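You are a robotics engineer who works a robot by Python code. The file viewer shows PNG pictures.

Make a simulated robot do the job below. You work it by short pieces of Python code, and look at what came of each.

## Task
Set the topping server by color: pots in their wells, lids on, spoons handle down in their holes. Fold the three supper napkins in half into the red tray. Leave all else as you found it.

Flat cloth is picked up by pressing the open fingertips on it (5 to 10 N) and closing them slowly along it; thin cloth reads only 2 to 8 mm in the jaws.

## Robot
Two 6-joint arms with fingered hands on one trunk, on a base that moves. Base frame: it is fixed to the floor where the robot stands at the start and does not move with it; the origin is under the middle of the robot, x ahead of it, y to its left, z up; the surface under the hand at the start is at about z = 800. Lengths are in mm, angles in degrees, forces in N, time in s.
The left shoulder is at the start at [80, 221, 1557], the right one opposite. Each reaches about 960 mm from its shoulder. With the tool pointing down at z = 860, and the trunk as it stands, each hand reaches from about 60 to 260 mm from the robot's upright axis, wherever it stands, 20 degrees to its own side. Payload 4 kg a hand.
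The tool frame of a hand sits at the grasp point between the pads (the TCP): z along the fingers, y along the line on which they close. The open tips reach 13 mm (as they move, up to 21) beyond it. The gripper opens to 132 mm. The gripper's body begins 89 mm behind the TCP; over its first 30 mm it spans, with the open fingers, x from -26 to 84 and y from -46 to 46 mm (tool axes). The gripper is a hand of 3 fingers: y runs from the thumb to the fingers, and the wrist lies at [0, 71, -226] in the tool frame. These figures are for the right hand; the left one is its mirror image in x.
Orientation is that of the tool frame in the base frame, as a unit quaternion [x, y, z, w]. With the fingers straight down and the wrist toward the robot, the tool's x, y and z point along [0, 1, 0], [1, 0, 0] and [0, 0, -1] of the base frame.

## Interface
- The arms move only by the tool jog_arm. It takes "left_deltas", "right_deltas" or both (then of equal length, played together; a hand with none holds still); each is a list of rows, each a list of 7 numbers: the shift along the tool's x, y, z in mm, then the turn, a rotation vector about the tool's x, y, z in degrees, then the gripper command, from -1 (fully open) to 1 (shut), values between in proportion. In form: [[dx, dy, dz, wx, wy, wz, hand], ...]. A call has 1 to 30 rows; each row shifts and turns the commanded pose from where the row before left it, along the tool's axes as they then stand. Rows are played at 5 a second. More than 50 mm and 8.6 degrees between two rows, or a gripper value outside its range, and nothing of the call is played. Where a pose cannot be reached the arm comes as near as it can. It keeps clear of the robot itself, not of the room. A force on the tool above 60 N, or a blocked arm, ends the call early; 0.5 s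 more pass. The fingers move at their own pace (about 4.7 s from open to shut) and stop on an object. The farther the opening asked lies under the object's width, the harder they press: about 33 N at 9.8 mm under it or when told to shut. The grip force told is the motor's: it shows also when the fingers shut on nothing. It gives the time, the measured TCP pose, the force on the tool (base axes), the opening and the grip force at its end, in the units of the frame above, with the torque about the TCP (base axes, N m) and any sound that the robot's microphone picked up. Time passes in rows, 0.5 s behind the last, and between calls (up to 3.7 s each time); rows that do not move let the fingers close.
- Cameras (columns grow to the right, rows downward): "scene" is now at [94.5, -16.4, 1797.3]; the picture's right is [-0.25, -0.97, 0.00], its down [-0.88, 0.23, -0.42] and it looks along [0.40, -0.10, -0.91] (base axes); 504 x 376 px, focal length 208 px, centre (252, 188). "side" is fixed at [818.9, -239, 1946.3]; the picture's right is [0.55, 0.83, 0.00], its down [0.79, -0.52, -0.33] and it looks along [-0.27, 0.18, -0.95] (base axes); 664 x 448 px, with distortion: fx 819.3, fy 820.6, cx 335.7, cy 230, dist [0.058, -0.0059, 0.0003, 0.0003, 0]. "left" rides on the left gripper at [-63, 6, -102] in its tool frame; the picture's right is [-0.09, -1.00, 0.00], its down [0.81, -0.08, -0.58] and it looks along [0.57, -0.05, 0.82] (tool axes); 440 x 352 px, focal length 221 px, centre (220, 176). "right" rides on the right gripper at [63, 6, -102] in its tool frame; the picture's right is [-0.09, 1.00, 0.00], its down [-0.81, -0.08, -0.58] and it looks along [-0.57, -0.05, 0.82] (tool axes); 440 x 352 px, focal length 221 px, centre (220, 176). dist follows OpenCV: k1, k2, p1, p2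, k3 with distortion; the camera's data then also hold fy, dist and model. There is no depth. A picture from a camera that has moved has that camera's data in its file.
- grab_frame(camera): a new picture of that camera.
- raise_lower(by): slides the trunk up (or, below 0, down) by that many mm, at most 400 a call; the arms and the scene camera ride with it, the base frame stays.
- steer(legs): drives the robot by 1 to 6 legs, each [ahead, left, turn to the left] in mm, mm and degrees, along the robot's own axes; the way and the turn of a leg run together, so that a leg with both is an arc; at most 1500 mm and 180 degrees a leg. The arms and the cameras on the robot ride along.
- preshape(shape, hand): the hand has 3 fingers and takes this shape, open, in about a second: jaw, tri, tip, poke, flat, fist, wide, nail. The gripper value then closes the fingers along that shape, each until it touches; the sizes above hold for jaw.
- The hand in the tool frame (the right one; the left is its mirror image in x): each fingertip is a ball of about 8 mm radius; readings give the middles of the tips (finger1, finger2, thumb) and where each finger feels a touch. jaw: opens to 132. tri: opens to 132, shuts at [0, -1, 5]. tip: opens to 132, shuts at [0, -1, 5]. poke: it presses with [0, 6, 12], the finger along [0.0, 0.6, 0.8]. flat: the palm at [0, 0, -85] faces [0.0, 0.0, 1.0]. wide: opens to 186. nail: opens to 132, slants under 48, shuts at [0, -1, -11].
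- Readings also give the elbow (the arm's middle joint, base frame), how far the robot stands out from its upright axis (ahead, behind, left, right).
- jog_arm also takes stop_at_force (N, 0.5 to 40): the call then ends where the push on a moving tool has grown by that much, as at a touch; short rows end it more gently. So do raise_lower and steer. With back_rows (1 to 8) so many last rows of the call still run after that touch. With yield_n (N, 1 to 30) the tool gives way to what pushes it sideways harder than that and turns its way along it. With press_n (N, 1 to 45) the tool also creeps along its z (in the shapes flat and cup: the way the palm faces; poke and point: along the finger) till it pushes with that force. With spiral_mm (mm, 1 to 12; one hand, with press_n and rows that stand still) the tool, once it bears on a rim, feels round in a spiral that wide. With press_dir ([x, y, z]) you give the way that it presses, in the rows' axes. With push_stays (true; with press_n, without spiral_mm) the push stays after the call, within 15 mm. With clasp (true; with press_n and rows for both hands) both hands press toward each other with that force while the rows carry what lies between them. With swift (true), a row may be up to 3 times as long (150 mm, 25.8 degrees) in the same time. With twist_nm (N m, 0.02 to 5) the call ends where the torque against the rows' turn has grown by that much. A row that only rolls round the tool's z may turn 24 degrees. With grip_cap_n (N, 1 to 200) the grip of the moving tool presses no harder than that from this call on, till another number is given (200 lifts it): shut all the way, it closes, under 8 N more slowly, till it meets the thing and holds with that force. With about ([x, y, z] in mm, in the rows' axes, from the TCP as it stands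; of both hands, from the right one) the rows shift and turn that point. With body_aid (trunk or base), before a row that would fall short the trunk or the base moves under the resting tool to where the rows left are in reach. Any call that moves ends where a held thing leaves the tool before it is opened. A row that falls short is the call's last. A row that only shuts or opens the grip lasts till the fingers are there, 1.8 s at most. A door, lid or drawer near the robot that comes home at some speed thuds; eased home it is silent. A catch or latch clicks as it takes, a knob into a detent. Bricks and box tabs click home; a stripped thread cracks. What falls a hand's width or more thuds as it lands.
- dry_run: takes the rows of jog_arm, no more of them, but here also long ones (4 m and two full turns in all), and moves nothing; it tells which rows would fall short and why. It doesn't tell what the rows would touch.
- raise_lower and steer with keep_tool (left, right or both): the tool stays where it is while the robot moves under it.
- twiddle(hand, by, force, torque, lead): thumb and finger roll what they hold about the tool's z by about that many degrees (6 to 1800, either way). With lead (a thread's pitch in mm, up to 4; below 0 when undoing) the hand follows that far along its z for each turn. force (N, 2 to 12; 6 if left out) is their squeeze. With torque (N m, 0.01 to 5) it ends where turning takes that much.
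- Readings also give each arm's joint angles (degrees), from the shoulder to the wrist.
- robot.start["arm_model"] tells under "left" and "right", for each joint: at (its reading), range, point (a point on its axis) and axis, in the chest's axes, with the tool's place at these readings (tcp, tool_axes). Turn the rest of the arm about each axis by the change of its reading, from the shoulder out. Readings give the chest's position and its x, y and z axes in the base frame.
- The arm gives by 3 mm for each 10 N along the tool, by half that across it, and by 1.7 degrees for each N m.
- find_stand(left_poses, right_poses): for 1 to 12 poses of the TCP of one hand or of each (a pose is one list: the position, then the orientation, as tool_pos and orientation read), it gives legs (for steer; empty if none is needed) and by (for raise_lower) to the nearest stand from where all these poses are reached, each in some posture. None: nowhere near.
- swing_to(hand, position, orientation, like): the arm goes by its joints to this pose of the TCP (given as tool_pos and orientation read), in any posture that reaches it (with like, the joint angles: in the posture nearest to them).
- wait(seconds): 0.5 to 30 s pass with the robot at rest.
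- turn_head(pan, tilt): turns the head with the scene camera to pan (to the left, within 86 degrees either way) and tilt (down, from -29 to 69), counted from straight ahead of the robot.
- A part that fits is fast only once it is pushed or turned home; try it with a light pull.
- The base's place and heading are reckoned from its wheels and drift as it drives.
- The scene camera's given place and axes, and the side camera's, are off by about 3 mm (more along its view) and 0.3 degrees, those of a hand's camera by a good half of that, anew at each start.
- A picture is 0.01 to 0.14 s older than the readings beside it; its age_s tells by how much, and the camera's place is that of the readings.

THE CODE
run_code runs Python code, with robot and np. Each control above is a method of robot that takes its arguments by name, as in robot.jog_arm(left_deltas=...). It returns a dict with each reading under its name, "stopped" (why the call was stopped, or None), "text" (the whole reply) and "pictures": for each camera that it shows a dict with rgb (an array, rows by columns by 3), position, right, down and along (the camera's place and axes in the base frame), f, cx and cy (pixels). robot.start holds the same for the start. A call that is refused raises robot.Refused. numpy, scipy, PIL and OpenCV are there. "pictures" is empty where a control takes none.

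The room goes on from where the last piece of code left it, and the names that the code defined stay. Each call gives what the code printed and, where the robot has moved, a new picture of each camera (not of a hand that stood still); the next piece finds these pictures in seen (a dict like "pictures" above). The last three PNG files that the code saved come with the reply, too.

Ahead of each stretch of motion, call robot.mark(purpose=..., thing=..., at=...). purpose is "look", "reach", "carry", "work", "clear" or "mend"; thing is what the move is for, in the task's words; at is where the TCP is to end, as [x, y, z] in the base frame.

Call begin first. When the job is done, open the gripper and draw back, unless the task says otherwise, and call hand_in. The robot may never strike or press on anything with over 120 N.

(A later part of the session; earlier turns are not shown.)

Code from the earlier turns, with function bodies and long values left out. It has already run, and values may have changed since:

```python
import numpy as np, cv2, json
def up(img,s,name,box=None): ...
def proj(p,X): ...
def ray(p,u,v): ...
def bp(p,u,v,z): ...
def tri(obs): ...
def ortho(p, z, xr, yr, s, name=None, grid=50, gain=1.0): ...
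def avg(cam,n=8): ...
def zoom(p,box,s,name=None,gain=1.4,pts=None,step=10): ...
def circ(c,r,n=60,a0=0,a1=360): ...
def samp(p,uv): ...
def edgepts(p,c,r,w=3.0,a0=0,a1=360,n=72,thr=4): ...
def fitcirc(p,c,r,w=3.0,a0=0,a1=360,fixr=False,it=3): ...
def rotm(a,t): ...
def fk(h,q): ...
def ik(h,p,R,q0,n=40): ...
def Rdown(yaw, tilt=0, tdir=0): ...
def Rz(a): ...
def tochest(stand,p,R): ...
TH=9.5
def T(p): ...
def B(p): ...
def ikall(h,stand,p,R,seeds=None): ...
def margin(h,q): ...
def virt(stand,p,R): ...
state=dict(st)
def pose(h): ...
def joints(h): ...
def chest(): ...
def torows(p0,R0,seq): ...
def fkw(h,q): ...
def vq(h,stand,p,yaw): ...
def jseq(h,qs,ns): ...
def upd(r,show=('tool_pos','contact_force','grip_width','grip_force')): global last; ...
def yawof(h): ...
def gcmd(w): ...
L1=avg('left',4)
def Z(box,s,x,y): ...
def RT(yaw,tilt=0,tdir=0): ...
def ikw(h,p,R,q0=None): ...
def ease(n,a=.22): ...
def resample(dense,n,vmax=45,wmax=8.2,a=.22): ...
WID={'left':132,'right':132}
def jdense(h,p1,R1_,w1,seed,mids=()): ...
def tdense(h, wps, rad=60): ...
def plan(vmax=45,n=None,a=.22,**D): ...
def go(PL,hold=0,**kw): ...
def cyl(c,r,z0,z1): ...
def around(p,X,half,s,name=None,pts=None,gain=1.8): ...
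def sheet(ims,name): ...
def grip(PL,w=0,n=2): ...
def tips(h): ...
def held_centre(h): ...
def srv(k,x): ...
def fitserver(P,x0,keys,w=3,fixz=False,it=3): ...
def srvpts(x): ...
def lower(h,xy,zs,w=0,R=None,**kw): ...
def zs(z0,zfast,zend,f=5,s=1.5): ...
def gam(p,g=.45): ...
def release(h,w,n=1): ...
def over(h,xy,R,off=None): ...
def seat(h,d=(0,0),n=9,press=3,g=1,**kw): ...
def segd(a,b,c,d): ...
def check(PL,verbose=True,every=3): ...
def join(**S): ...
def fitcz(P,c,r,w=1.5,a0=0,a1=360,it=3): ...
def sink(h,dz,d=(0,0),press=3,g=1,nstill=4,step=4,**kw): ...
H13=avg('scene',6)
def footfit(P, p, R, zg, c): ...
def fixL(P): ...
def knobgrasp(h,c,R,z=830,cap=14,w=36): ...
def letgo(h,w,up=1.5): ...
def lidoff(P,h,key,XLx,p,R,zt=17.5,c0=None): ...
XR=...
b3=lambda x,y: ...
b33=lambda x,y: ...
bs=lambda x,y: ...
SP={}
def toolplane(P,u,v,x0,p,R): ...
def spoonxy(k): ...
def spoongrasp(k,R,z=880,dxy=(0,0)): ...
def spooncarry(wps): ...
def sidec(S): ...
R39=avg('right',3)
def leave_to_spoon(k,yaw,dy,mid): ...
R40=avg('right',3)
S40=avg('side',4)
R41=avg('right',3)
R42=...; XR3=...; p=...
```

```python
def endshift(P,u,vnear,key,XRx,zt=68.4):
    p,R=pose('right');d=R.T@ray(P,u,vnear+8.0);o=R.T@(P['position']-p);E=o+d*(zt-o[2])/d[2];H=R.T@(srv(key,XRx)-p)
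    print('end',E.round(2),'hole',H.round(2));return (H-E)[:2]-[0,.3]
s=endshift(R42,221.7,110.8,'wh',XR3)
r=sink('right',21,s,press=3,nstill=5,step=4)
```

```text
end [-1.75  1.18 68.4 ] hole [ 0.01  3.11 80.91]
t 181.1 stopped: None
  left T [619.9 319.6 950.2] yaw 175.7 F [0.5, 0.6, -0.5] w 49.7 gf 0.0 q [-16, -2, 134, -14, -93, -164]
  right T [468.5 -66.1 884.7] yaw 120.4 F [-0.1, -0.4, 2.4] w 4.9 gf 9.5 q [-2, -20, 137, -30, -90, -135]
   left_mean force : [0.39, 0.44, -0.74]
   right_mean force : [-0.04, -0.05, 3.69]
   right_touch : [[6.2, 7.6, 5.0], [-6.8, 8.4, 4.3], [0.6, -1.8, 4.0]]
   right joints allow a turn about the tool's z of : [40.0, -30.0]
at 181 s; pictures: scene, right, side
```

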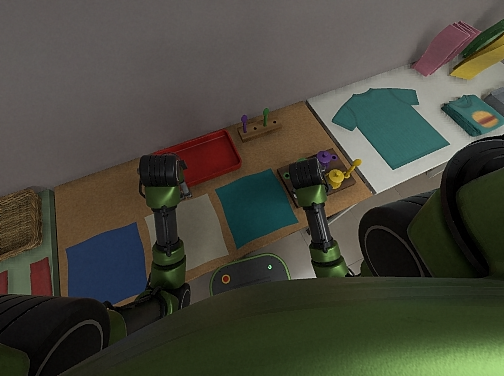

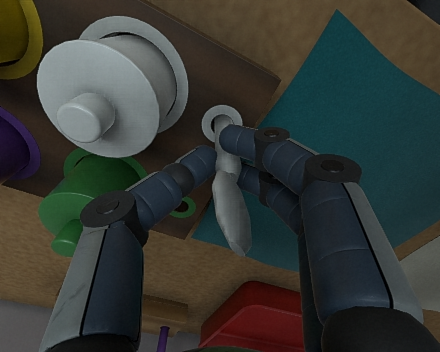

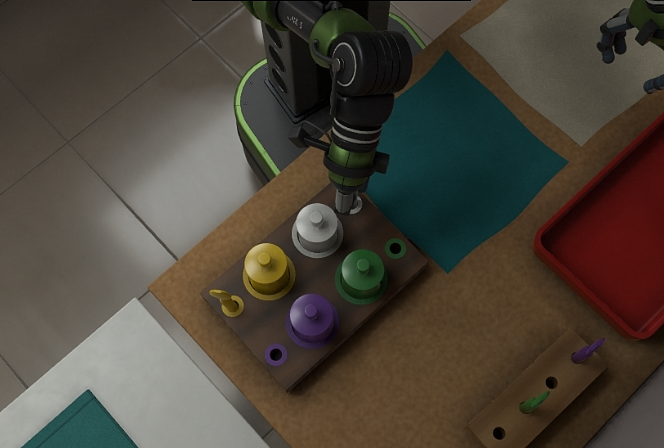

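```python
p,R=pose('right')
robot.mark(purpose='clear',thing='white spoon',at=[p[0],p[1],965])
r=letgo('right',34,2.0)
R43=avg('right',2);zoom(gam(R43,.7),(160,80,300,280),3,'a.png',1.1);
```

```text
t 182.8 stopped: None
  left T [620.1 319.4 950.3] yaw 175.7 F [0.4, 0.3, -0.7] w 49.7 gf 0.1 q [-16, -2, 134, -14, -93, -164]
  right T [468.5 -65.9 885.6] yaw 120.4 F [0.0, 0.1, -0.3] w 35.1 gf 0.0 q [-2, -20, 137, -30, -90, -135]
   left_mean force : [0.38, 0.37, -0.77]
   right_mean force : [0.17, 0.07, -0.06]
   right joints allow a turn about the tool's z of : [40.0, -30.0]
at 183 s; pictures: scene, right, side, a.png
```

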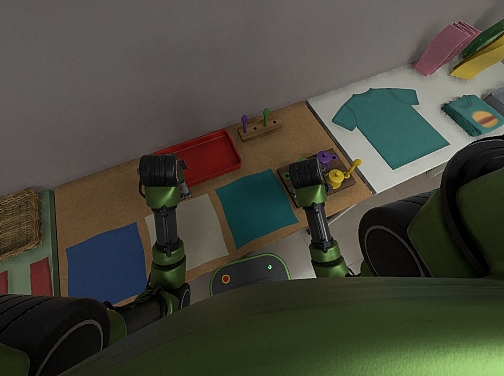

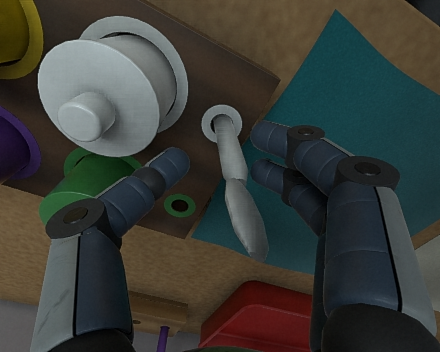

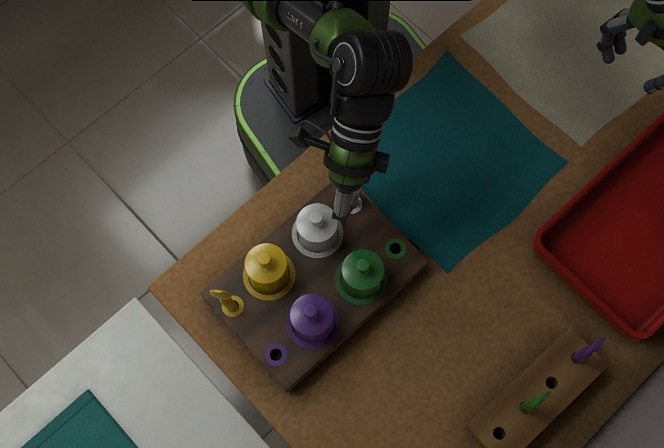

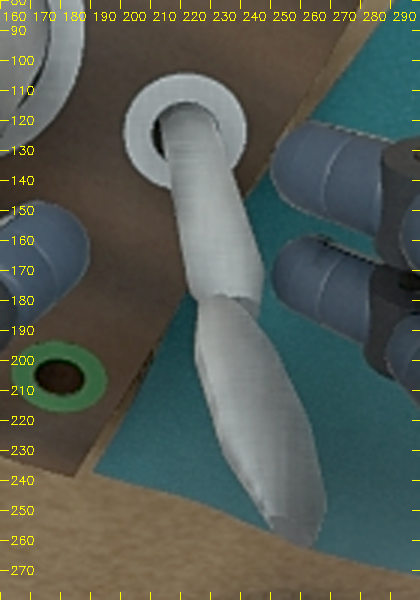

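```python
def leave2(k,yaw,dy,dx,mid):
    p,R=pose('right');s=R@[0,dy,0];ex=R@[dx,0,0];tg=over('right',spoonxy(k),RT(yaw),[0,4.3])
    a=[(p+s*.6+[0,0,4],R,gcmd(42)),(p+s+[0,0,10],R,gcmd(46))]
    save=(state['right_tool_pos'],WID['right']);state['right_tool_pos']=list(a[-1][0]);WID['right']=46
    d=tdense('right',[(p+s+[0,0,40],R,46),(p+s+ex+[0,0,85],R,46),(B(mid),RT(yaw-10),44),(np.r_[tg,976]+B([-15,0,0]),RT(yaw),42),([tg[0],tg[1],958],RT(yaw),42)],rad=20)
    state['right_tool_pos'],WID['right']=save
    PL={'right':a+plan(vmax=42,right=d)['right']};check(PL,False)
    robot.mark(purpose='reach',thing={'w':'white','g':'green','p':'purple'}[k]+' spoon',at=[tg[0],tg[1],880])
    return go(PL)
r=leave2('g',148,7,-45,[670,-55,976])
R44=avg('right',3)
zoom(gam(R44,.6),(160,60,300,200),4,'a.png',1.2,pts=[np.array([SP[k][0],SP[k][1]]) for k in 'gp']+[circ(SP[k][0],8.1) for k in 'wgyp']);
```

```text
right rows 16 max 40.3 4.2 margin 5.4
arm-arm axis distance 315
every row is in reach
t 186.8 stopped: None
  left T [619.8 319.6 950.3] yaw 175.7 F [0.2, 0.3, -0.7] w 49.7 gf 0.0 q [-17, -2, 134, -14, -93, -164]
  right T [ 840.9 -100.4  959.1] yaw 147.9 F [-0.1, 0.2, 0.0] w 41.6 gf 0.0 q [-1, 37, 78, -15, -77, -158]
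   right joints allow a turn about the tool's z of : [110.0, -10.0]
at 187 s; pictures: scene, right, side, a.png
```

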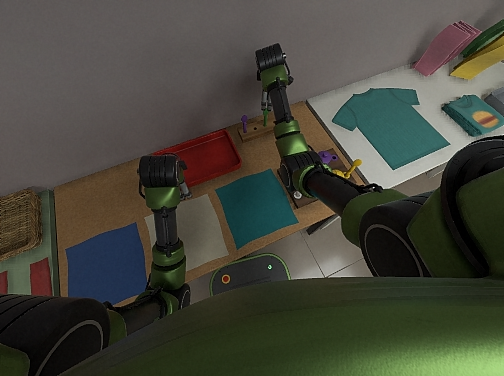

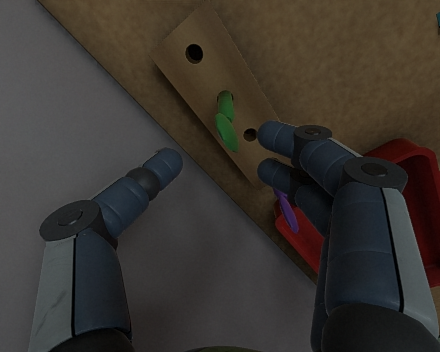

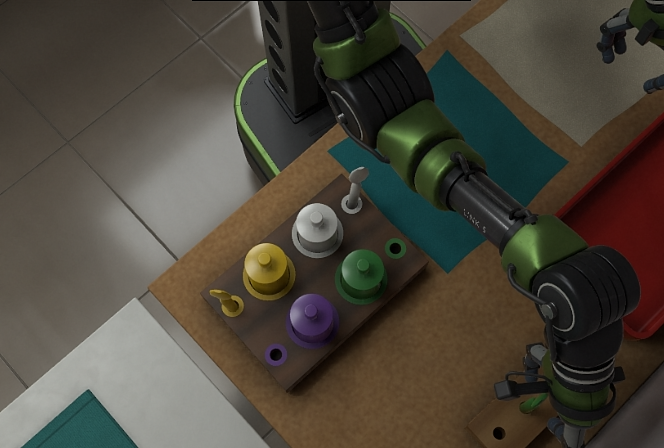

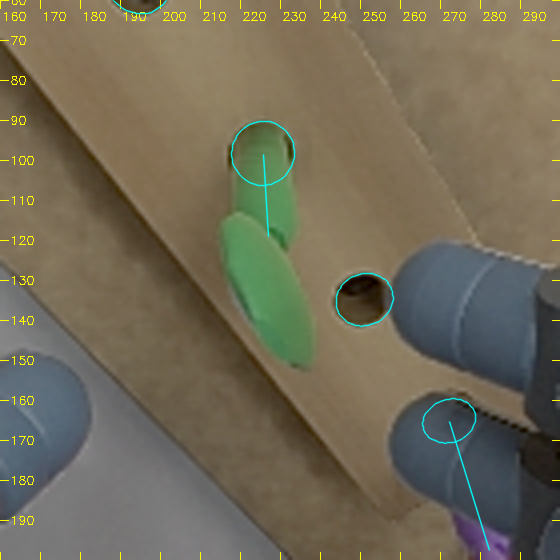

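```python
r=spoongrasp('g',RT(148),dxy=(RT(148)@[0,-1.8,0])[:2])
R45=avg('right',3)
if state['right_grip_width']>2.5:
    WID['right']=0;tg=over('right',srv('gh',XR),RT(130),[0,1.8])
    robot.mark(purpose='carry',thing='green spoon',at=[tg[0],tg[1],884])
    p,R=pose('right')
    PL=plan(vmax=34,a=.28,right=tdense('right',[([p[0],p[1],915],R,0),([p[0],p[1],942],R,0),(B([700,-68,940]),RT(139),0),(np.r_[tg,936],RT(130),0),(np.r_[tg,914],RT(130),0)],rad=28));check(PL,False);r=go(PL)
    R46=avg('right',3);p,R=pose('right');print(held_centre('right'))
    XR4=fitserver(R46,XR,['wh','ww','gh','gw'])
    sheet([zoom(gam(R45,.6),(190,70,270,260),4,None,1.1),zoom(gam(R46,.6),(190,70,270,260),4,None,1.1,pts=[circ(srv('gh',XR4),15.2)]),zoom(gam(R46,.6),(200,85,245,135),14,None,1.2,pts=[circ(srv('gh',XR4),8.2)])],'a.png')
```

```text
t 190.3 stopped: None
  left T [620.  319.5 950.3] yaw 175.7 F [0.5, 0.2, -0.7] w 49.7 gf 0.0 q [-17, -2, 134, -14, -93, -164]
  right T [842.  -98.4 880. ] yaw 147.8 F [-0.5, 0.6, -0.1] w 4.8 gf 9.0 q [-1, 34, 69, -17, -66, -154]
   left_mean force : [0.41, 0.39, -0.91]
   right_mean force : [-0.33, 0.44, -0.2]
   right_touch : [[5.7, 9.3, 4.1], [-7.2, 9.0, 4.6], [0.0, -1.4, 4.6]]
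   right joints allow a turn about the tool's z of : [80.0, -10.0]
[[11.5, 10.9, 4.0], [-11.7, 11.9, 4.5], [-0.4, -7.4, 2.9]] (array([-0.35056133,  5.58697704]), np.float64(12.987071143483169))
right rows 15 max 32.7 2.1 margin 15.4
arm-arm axis distance 338
every row is in reach
t 193.8 stopped: None
  left T [620.  319.5 950.3] yaw 175.7 F [0.3, 0.2, -1.0] w 49.7 gf 0.0 q [-17, -2, 134, -14, -93, -164]
  right T [562.1 -67.7 914.1] yaw 130.3 F [0.1, 0.0, -0.2] w 4.9 gf 9.3 q [-2, -4, 128, -26, -93, -146]
   right_touch : [[6.2, 9.1, 4.9], [-6.3, 9.2, 3.0], [0.4, -0.8, 4.0]]
   right joints allow a turn about the tool's z of : [40.0, -20.0]
(array([-0.32430822,  5.60234804]), np.float64(13.00256835169871))
server [ -4.79  -0.81  -0.24 830.81] n 121 inl 97 {'gh': [564.4, 28.5], 'wh': [473.6, 14.7], 'ph': [597.9, -194.8], 'yh': [507.2, -208.4], 'gw': [574.3, -37.7], 'ww': [483.6, -51.4], 'pw': [587.9, -128.6], 'yw': [497.2, -142.2]}
at 194 s; pictures: scene, right, side, a.png
```

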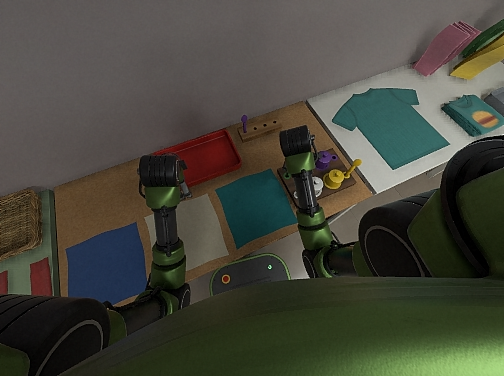

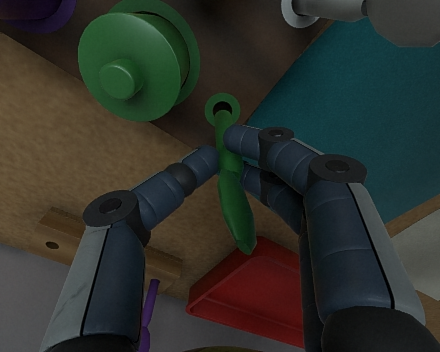

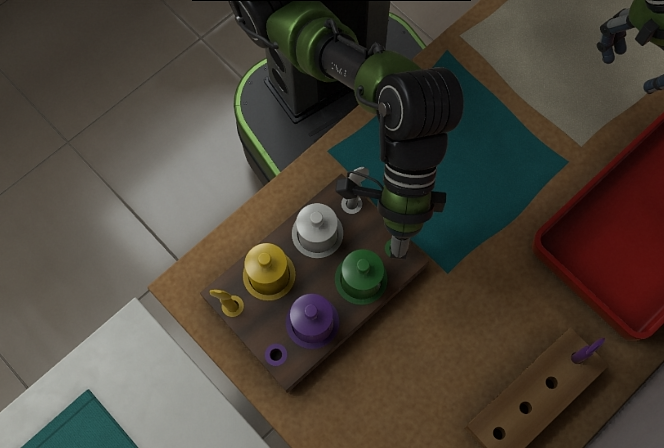

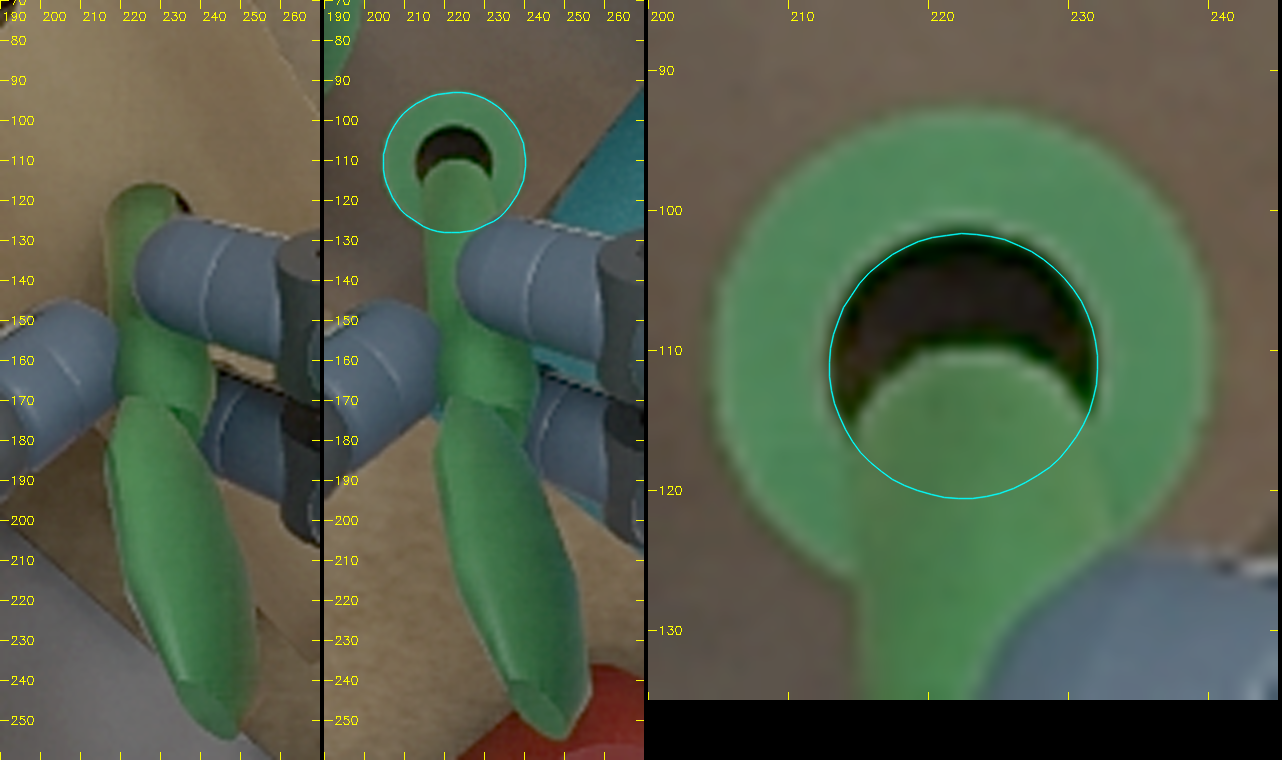

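```python
s=endshift(R46,223.0,109.5,'gh',XR4,68.9)+[.4,0]
r=sink('right',22,s,press=3,nstill=5,step=4)
p,R=pose('right')
if p[2]<886.5 and state['right_contact_force'][2]>1.2:
    robot.mark(purpose='clear',thing='green spoon',at=[p[0],p[1],965])
    r=letgo('right',34,2.0)
R47=avg('right',2);zoom(gam(R47,.6),(160,80,300,280),3,'a.png',1.1);
```

```text
end [-1.01  2.33 68.9 ] hole [-0.91  2.06 83.31]
t 196.5 stopped: None
  left T [620.  319.5 950.1] yaw 175.7 F [0.4, 0.5, -1.0] w 49.7 gf 0.1 q [-17, -2, 134, -14, -93, -164]
  right T [562.5 -68.7 884.7] yaw 130.3 F [-0.2, 0.2, 2.3] w 5.0 gf 9.2 q [-2, -6, 125, -25, -88, -144]
   left_mean force : [0.45, 0.33, -0.89]
   right_mean force : [-0.1, -0.08, 2.7]
   right_touch : [[5.1, 7.6, 4.3], [-7.4, 7.7, 4.4], [-0.3, -0.7, 4.8]]
   right joints allow a turn about the tool's z of : [50.0, -20.0]
t 198.0 stopped: None
  left T [619.9 319.6 950.3] yaw 175.7 F [0.4, 0.3, -0.9] w 49.7 gf 0.1 q [-17, -2, 134, -14, -93, -164]
  right T [562.2 -68.4 885.4] yaw 130.3 F [-0.6, -0.2, 0.1] w 34.9 gf 0.2 q [-2, -6, 125, -25, -88, -144]
   left_mean force : [0.45, 0.32, -0.92]
   right_mean force : [-0.37, 0.0, -0.05]
   right joints allow a turn about the tool's z of : [50.0, -20.0]
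at 198 s; pictures: scene, right, side, a.png
```

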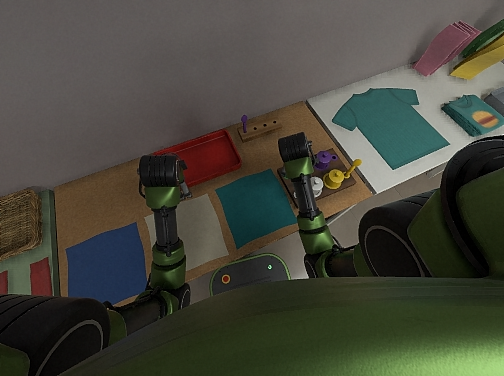

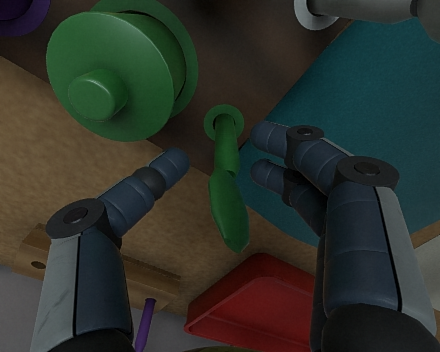

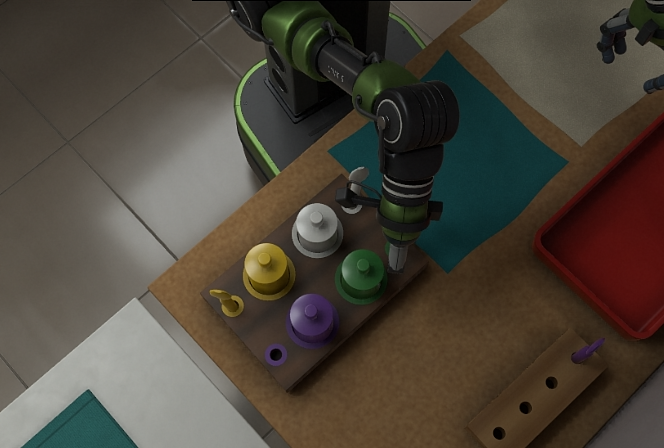

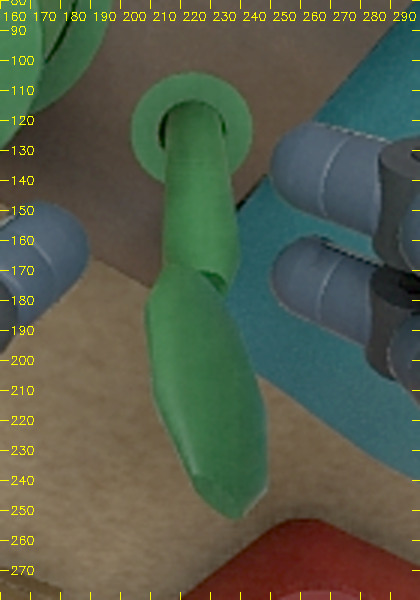

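```python
r=leave2('p',150,2,-35,[700,-25,976])
R48=avg('right',3);f=fitcirc(R48,SP['p'][0],8.1,w=2);print(f,SP['p'][0])
a=zoom(gam(R48,.6),(180,70,270,170),5,None,1.2,pts=[np.array([SP[k][0],SP[k][1]]) for k in 'p']+[circ(SP[k][0],8.1) for k in 'p'])
ok=np.linalg.norm(f[0][:2]-SP['p'][0][:2])<2.5 and not r['stopped']
if ok:
    r=spoongrasp('p',RT(150),dxy=(RT(150)@[0,-1.3,0])[:2])
    R49=avg('right',3)
    if state['right_grip_width']>2.5:
        WID['right']=0;tg=over('right',srv('ph',XR),RT(105),[-.5,1.8])
        robot.mark(purpose='carry',thing='purple spoon',at=[tg[0],tg[1],884])
        p,R=pose('right')
        PL=plan(vmax=36,a=.25,right=tdense('right',[([p[0],p[1],915],R,0),([p[0],p[1],942],R,0),(B([660,-290,940]),RT(112),0),(np.r_[tg,936],RT(105),0),(np.r_[tg,914],RT(105),0)],rad=30));check(PL,False);r=go(PL)
        R50=avg('right',3);p,R=pose('right');print(held_centre('right'))
        XR5=fitserver(R50,XR,['ph','pw','yh','yw'])
        sheet([a,zoom(gam(R50,.6),(190,70,270,260),4,None,1.1,pts=[circ(srv('ph',XR5),15.2)]),zoom(gam(R50,.6),(200,85,245,135),14,None,1.2,pts=[circ(srv('ph',XR5),8.2)])],'a.png')
```

```text
right rows 13 max 40.6 3.5 margin 13.7
arm-arm axis distance 289
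every row is in reach
t 201.4 stopped: None
  left T [619.8 319.8 950.3] yaw 175.7 F [0.3, 0.2, -0.9] w 49.7 gf 0.1 q [-17, -2, 134, -14, -93, -164]
  right T [845.7   1.6 958.3] yaw 149.7 F [-0.9, 0.5, -0.3] w 42.1 gf 0.0 q [-11, 37, 78, -20, -80, -151]
   right joints allow a turn about the tool's z of : [80.0, -20.0]
(array([829.05703593, 144.09652651, 829.51882329]), np.float64(8.397868560511617), np.float64(0.20897228614449848), 72) [828.30848114 144.22563702 829.51882329]
t 204.7 stopped: None
  left T [620.  319.8 950.3] yaw 175.7 F [0.4, 0.4, -1.1] w 49.7 gf 0.0 q [-17, -2, 134, -14, -93, -164]
  right T [845.5   2.1 880.2] yaw 150.1 F [-0.7, 0.2, 0.0] w 4.6 gf 9.1 q [-11, 34, 70, -21, -69, -148]
   left_mean force : [0.47, 0.28, -0.91]
   right_mean force : [-0.37, -0.01, -0.04]
   right_touch : [[7.0, 7.3, 5.1], [-6.4, 6.1, 4.8], [-0.3, -3.2, 2.8]]
   right joints allow a turn about the tool's z of : [80.0, -20.0]
[[12.1, 10.5, 5.5], [-12.2, 8.4, 4.8], [-0.5, -10.1, 2.7]] (array([0.46751455, 3.46161731]), np.float64(13.596085779735256))
right rows 19 max 36.0 4.0 margin 21.7
arm-arm axis distance 287
every row is in reach
t 208.9 stopped: None
  left T [620.1 319.  950.3] yaw 175.7 F [0.4, 0.0, -1.3] w 49.7 gf 0.1 q [-17, -2, 134, -14, -93, -164]
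  right T [ 557.  -293.5  913.8] yaw 105.1 F [0.2, -0.2, -0.3] w 4.8 gf 8.5 q [27, 11, 111, -23, -88, -148]
   right_touch : [[7.0, 7.1, 4.8], [-6.2, 5.2, 5.4], [0.1, -4.4, 3.5]]
   right joints allow a turn about the tool's z of : [50.0, -20.0]
(array([0.46751455, 3.46161731]), np.float64(13.596085779735256))
server [ -4.4   -1.45  -0.19 830.51] n 161 inl 117 {'gh': [564.7, 27.9], 'wh': [473.9, 14.0], 'ph': [598.4, -195.4], 'yh': [507.7, -209.0], 'gw': [574.7, -38.3], 'ww': [483.9, -52.1], 'pw': [588.3, -129.2], 'yw': [497.6, -142.9]}
at 209 s; pictures: scene, right, side, a.png
```

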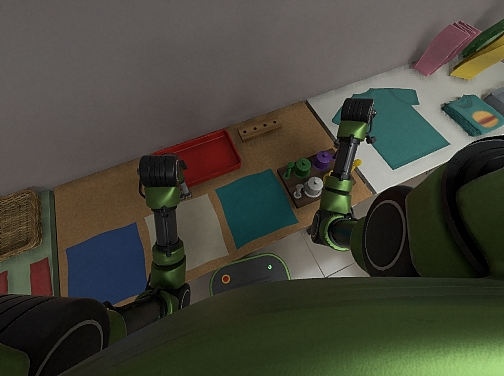

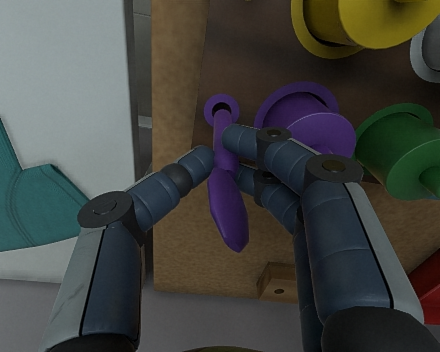

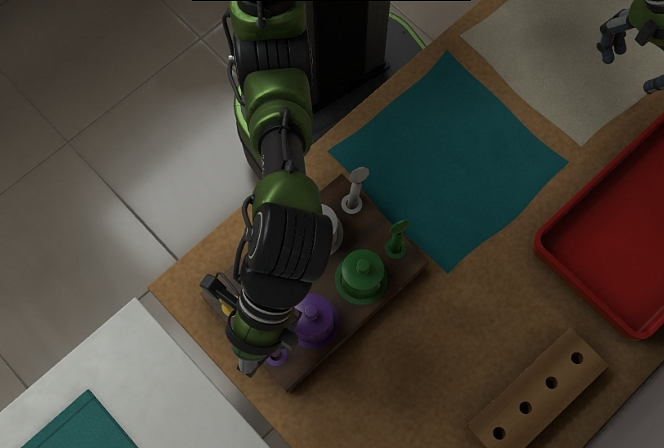

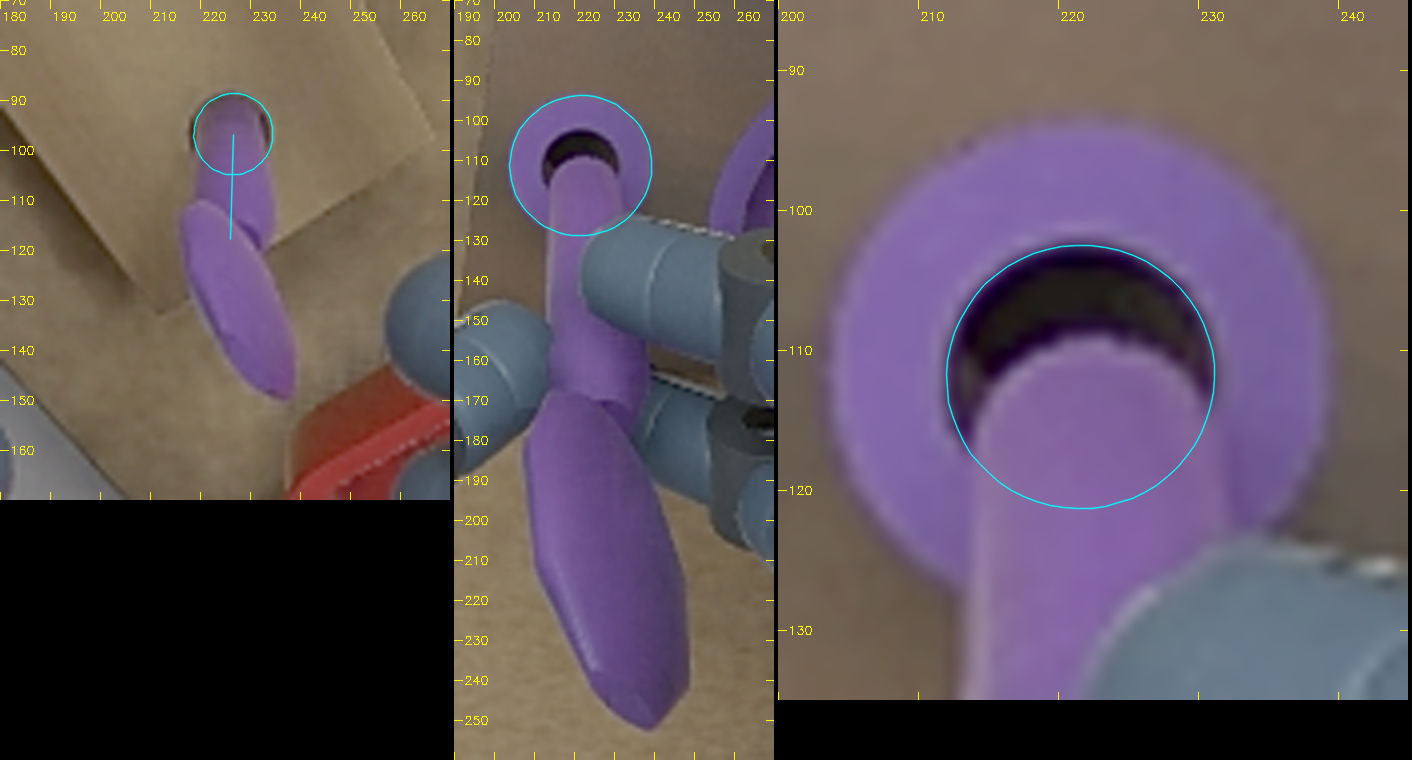

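```python
s=endshift(R50,222.6,109.0,'ph',XR5,69.1)+[0,.2]
r=sink('right',22,s,press=3,nstill=5,step=4)
p,R=pose('right')
if p[2]<887 and state['right_contact_force'][2]>1.2:
    robot.mark(purpose='clear',thing='purple spoon',at=[p[0],p[1],965])
    r=letgo('right',32,2.0)
R51=avg('right',2);zoom(gam(R51,.6),(160,80,300,280),3,'a.png',1.1);
H51=avg('scene',6);S51=sidec(avg('side',4));L51=fixL(avg('left',4))
def orthoT(p,z,ur,vr,s,name=None,gain=1.3,grid=50):
    q=dict(p);M=Rz(-TH)
    for k in('position','right','down','along'): q[k]=M@p[k]
    return ortho(q,z,ur,vr,s,name,grid,gain)
orthoT(H51,800,(330,950),(-100,860),1.6,'b.png');
orthoT(L51,800,(330,950),(-100,560),1.6,'c.png');
```

```text
end [-0.5  2.2 69.1] hole [-1.34  1.37 83.3 ]
t 211.6 stopped: None
  left T [619.9 319.3 950.3] yaw 175.7 F [0.3, 0.2, -1.5] w 49.7 gf 0.0 q [-17, -2, 134, -14, -93, -164]
  right T [ 559.  -293.9  884.9] yaw 105.1 F [0.2, -0.5, 2.5] w 4.8 gf 8.9 q [27, 9, 108, -23, -84, -146]
   left_mean force : [0.32, 0.14, -1.21]
   right_mean force : [-0.12, -0.15, 3.58]
   right_touch : [[7.4, 5.6, 4.9], [-6.4, 6.5, 4.6], [-0.2, -3.7, 3.2]]
   right joints allow a turn about the tool's z of : [60.0, -20.0]
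t 213.2 stopped: None
  left T [620.  319.1 950.4] yaw 175.7 F [0.6, 0.1, -1.2] w 49.7 gf 0.0 q [-17, -2, 134, -14, -93, -164]
  right T [ 558.9 -294.2  884.9] yaw 105.1 F [0.0, 0.0, -0.3] w 33.9 gf 0.2 q [27, 9, 108, -23, -84, -146]
   left_mean force : [0.32, 0.17, -1.24]
   right_mean force : [-0.16, -0.07, -0.22]
   right joints allow a turn about the tool's z of : [60.0, -20.0]
at 213 s; pictures: scene, right, side, a.png, b.png, c.png
```

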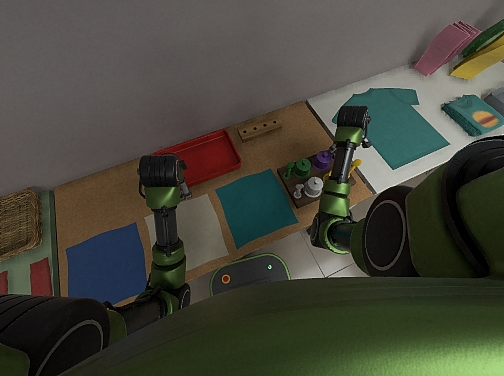

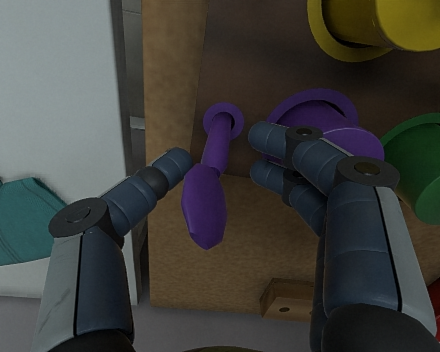

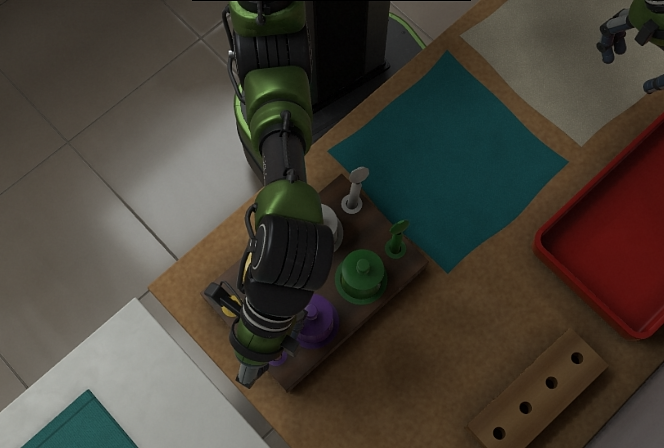

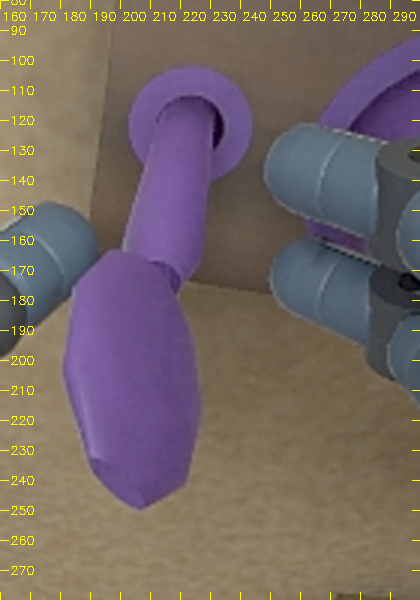

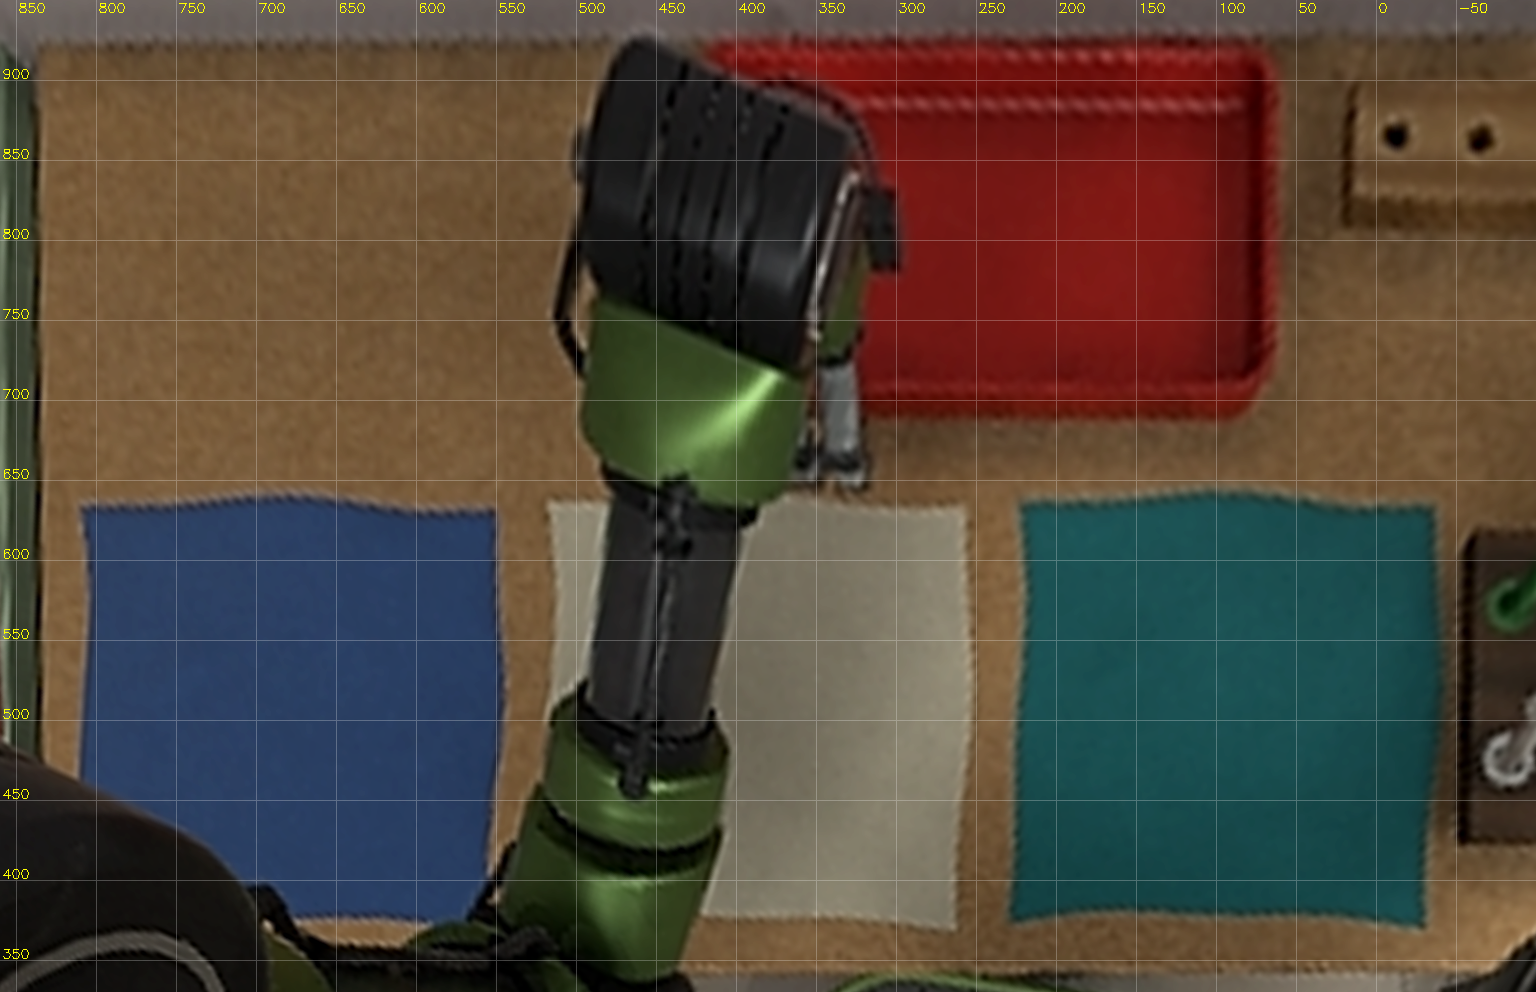

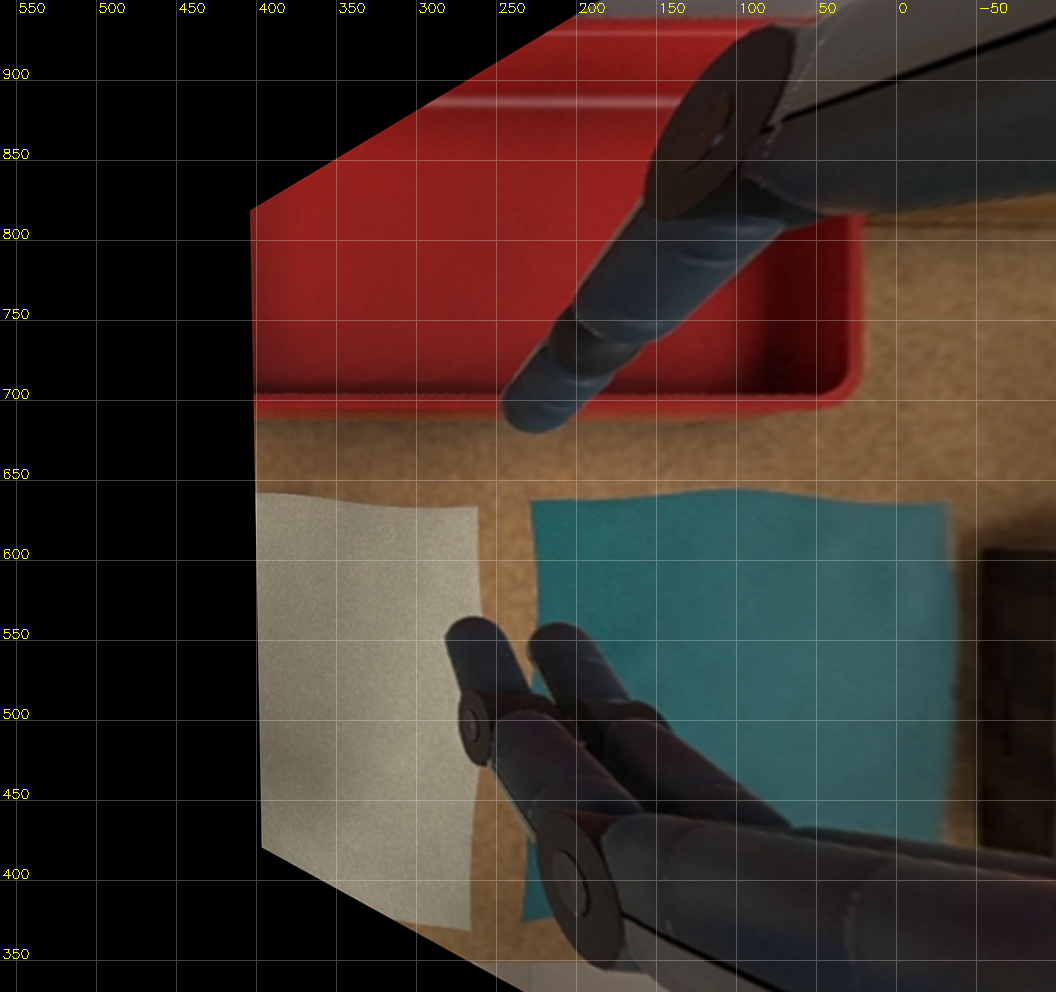

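```python
a=orthoT(S51,840,(660,930),(40,440),2,None);b=orthoT(H13,840,(660,930),(40,440),2,None);sheet([a,b],'a.png')
a=orthoT(S51,803,(660,930),(40,440),2,None);b=orthoT(L1,840,(660,930),(40,440),2,None);sheet([a,b],'b.png')
print('white bowl',T(bp(S51,359,175,930)),'green bowl',T(bp(S51,400,228,930)))
print(T(list(state['robot x, y, heading'][:2])+[0]),state['robot x, y, heading'])
for stand,vc in(((180,160,0,1354),98),((180,310,0,1354),388),((180,160,0,1410),98)):
    print(stand)
    for nm,u,v,z,yl,yr in(('pick',508,vc,814,180,180),('lift',508,vc,955,180,180),('rim',690,245,940,187,176),('lay',838,245,820,190,173)):
        out=[]
        for h,s,yaw in(('left',1,yl),('right',-1,yr)):
            o=ikall(h,stand,(u,v+s*95,z),Rdown(yaw),[(-15,-80,-160)]);out.append([q.round().astype(int).tolist() for q in o])
        print('  ',nm,out)
```

```text
white bowl [471.91600482 -56.03427119 930.        ] green bowl [563.0557445 -68.5936956 930.       ]
[159.94696425 254.79550355   0.        ] [115.7, 277.7, -0.2]
(180, 160, 0, 1354)
   pick [[[-47, -18, 123, -29, -77, -134]], [[-20, -30, 131, -14, -64, -158]]]
   lift [[[-47, -9, 141, -28, -101, -147]], []]
   rim [[[-8, 5, 123, -10, -89, -168]], [[-31, 13, 113, -21, -91, -152]]]
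   lay [[[-6, 21, 80, -12, -63, -162]], [[-23, 28, 69, -21, -63, -146]]]
(180, 310, 0, 1354)
   pick [[[-15, -31, 132, -11, -62, -163]], [[-49, -16, 122, -30, -78, -132]]]
   lift [[], [[-49, -7, 139, -30, -102, -145]]]
   rim [[[-29, 12, 114, -22, -92, -152]], [[-10, 5, 123, -9, -89, -169]]]
   lay [[[-22, 27, 71, -22, -64, -144]], [[-8, 21, 80, -11, -62, -164]]]
(180, 160, 0, 1410)
   pick [[[-47, -19, 115, -30, -69, -129]], [[-20, -30, 122, -15, -55, -155]]]
   lift [[[-47, -14, 135, -28, -91, -141]], [[-20, -26, 144, -13, -79, -162]]]
   rim [[[-8, 1, 117, -10, -80, -167]], [[-31, 9, 107, -22, -83, -149]]]
   lay [[[-6, 21, 71, -13, -53, -160]], [[-23, 29, 58, -24, -54, -141]]]
at 213 s; pictures: a.png, b.png
```

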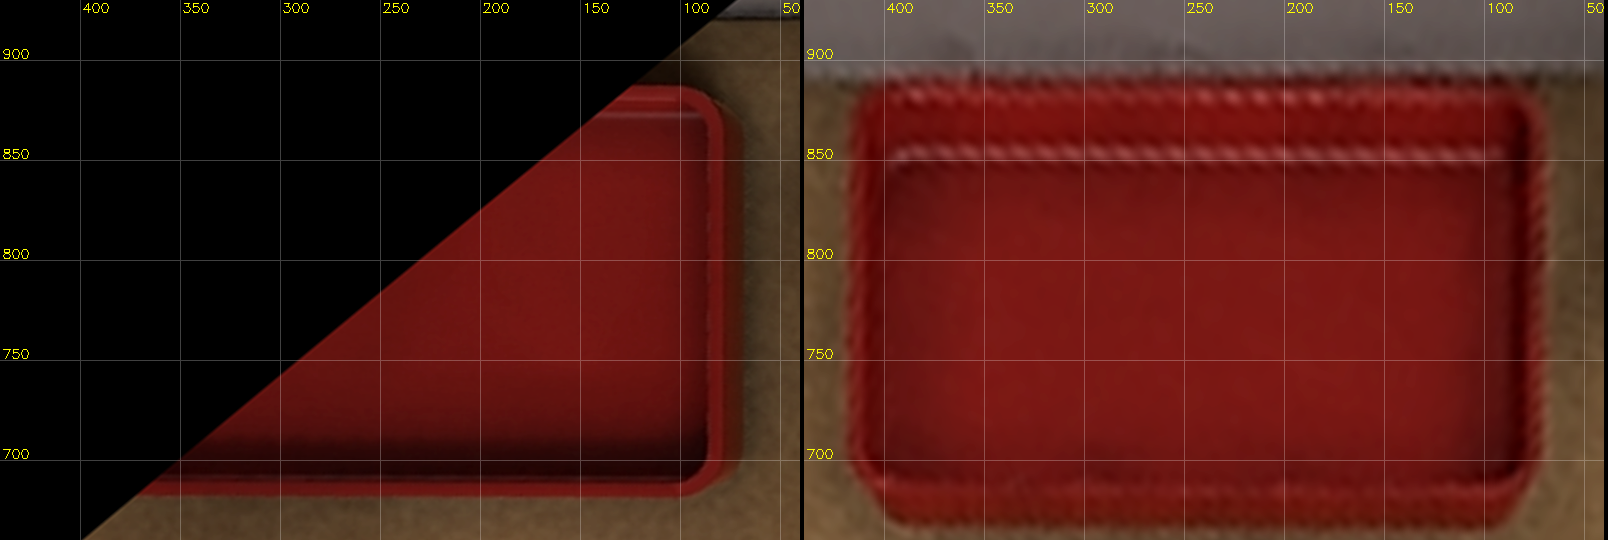

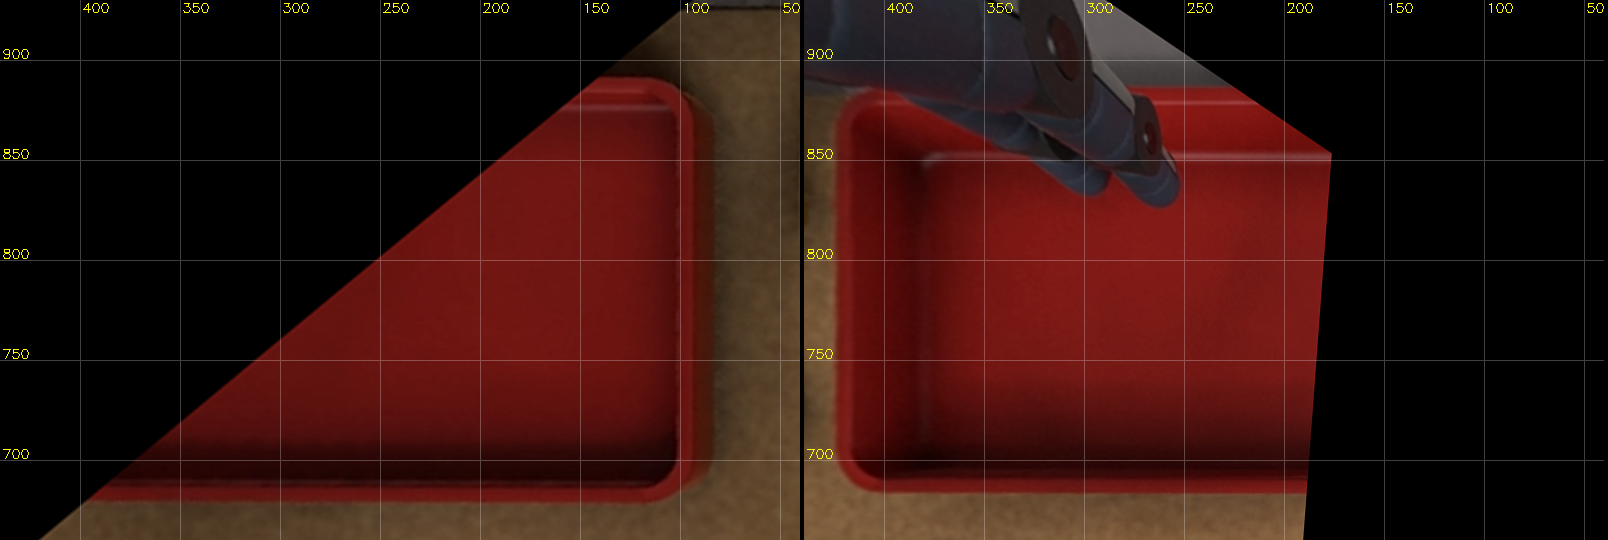

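```python
robot.mark(purpose='reach',thing='teal napkin',at=list(B([508,193,815])))
r=upd(robot.preshape(shape='tip',hand='left'));WID['left']=132;print(state['left_fingertips'])
def Tstand():
    x,y,hd=state['robot x, y, heading'];t=T([x,y,0]);return np.array([t[0],t[1],hd-TH])
def before(stand,pT,yaw):
    # pose now that becomes (pT,yaw) once the base is at stand
    s0=Tstand();rel=Rz(-stand[2])@(np.array(pT,float)-[stand[0],stand[1],0]);return B(Rz(s0[2])@rel+[s0[0],s0[1],0]),RT(yaw-stand[2]+s0[2])
def leg(stand):
    s0=Tstand();dh=stand[2]-s0[2];d=Rz(-s0[2]-dh/2)@[stand[0]-s0[0],stand[1]-s0[1],0];return [float(d[0]),float(d[1]),float(dh)]
ST1=(140,135,0)
p,R=pose('right');s=R@[0,-5,0]
a=[(p+s*.6+[0,0,4],R,gcmd(42)),(p+s+[0,0,10],R,gcmd(46))]
save=(state['right_tool_pos'],WID['right']);state['right_tool_pos']=list(a[-1][0]);WID['right']=46
pr,Rr=before(ST1,(590,10,950),180)
d=tdense('right',[(p+s+[0,0,40],R,46),(p+s+R@[-30,0,0]+[0,0,88],R,50),(B([620,-110,975]),RT(140),70),(B([590,0,972]),RT(160),85),(pr,Rr,90)],rad=25)
state['right_tool_pos'],WID['right']=save
sR=a+plan(vmax=40,right=d)['right']
pl_,Rl_=before(ST1,(590,200,950),180)
sL=plan(n=len(sR),left=tdense('left',[(pl_,Rl_,52)]))['left']
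PL=join(left=(sL,0),right=(sR,0));check(PL);print(leg(ST1))
```

```text
t 214.1 stopped: None
  left T [620.  319.1 950.4] yaw 175.7 F [0.2, 0.0, -1.4] w 130.3 gf 0.1 q [-17, -2, 134, -14, -93, -164]
  right T [ 559.  -294.2  884.9] yaw 105.1 F [-0.2, -0.4, -0.2] w 34.3 gf 0.1 q [27, 9, 108, -23, -84, -146]
[[-12.3, 71.3, 5.7], [11.7, 72.1, 6.3], [0.4, -74.0, 5.4]]
l 0 [620. 318. 950.] tilt 0 q [-17, -2, 133, -14, -93, -164] e 0.0 umax 701 elb [296. 449. 979.]
l 3 [619. 305. 950.] tilt 0 q [-19, -1, 132, -14, -93, -163] e 0.1 umax 693 elb [300. 446. 979.]
l 6 [618. 287. 950.] tilt 0 q [-21, 0, 131, -15, -93, -162] e 0.1 umax 682 elb [305. 441. 980.]
l 9 [616. 269. 950.] tilt 0 q [-24, 1, 130, -16, -94, -161] e 0.1 umax 671 elb [310. 436. 980.]
l 12 [615. 251. 950.] tilt 0 q [-26, 2, 128, -17, -94, -160] e 0.1 umax 664 elb [315. 429. 982.]
l 15 [614. 243. 950.] tilt 0 q [-27, 3, 128, -17, -94, -159] e 0.0 umax 664 elb [318. 427. 982.]
left rows 16 max 6.1 0.4 margin 8.4
r 0 [ 560. -297.  889.] tilt 0 q [27, 10, 107, -23, -84, -146] e 0.1 umax 606 elb [283. -38. 993.]
r 3 [ 562. -299.  921.] tilt 0 q [27, 13, 109, -23, -89, -148] e 0.0 umax 608 elb [295. -46. 997.]
r 6 [ 599. -233.  974.] tilt 0 q [18, 15, 116, -22, -97, -154] e 0.0 umax 633 elb [ 318.  -38. 1003.]
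r 9 [ 617. -115.  975.] tilt 0 q [5, 10, 123, -17, -96, -161] e 0.0 umax 656 elb [299.  -0. 992.]
r 12 [591.   2. 969.] tilt 0 q [-10, 3, 132, -13, -96, -166] e 0.0 umax 646 elb [254.  25. 982.]
r 15 [582.  56. 950.] tilt 0 q [-17, -1, 132, -11, -92, -167] e 0.1 umax 643 elb [233.  30. 979.]
right rows 16 max 39.9 7.6 margin 5.0
arm-arm axis distance 190
every row is in reach
[-9.74714307977215, -121.0530348851324, 9.7]
at 214 s; pictures: scene, left, side
```

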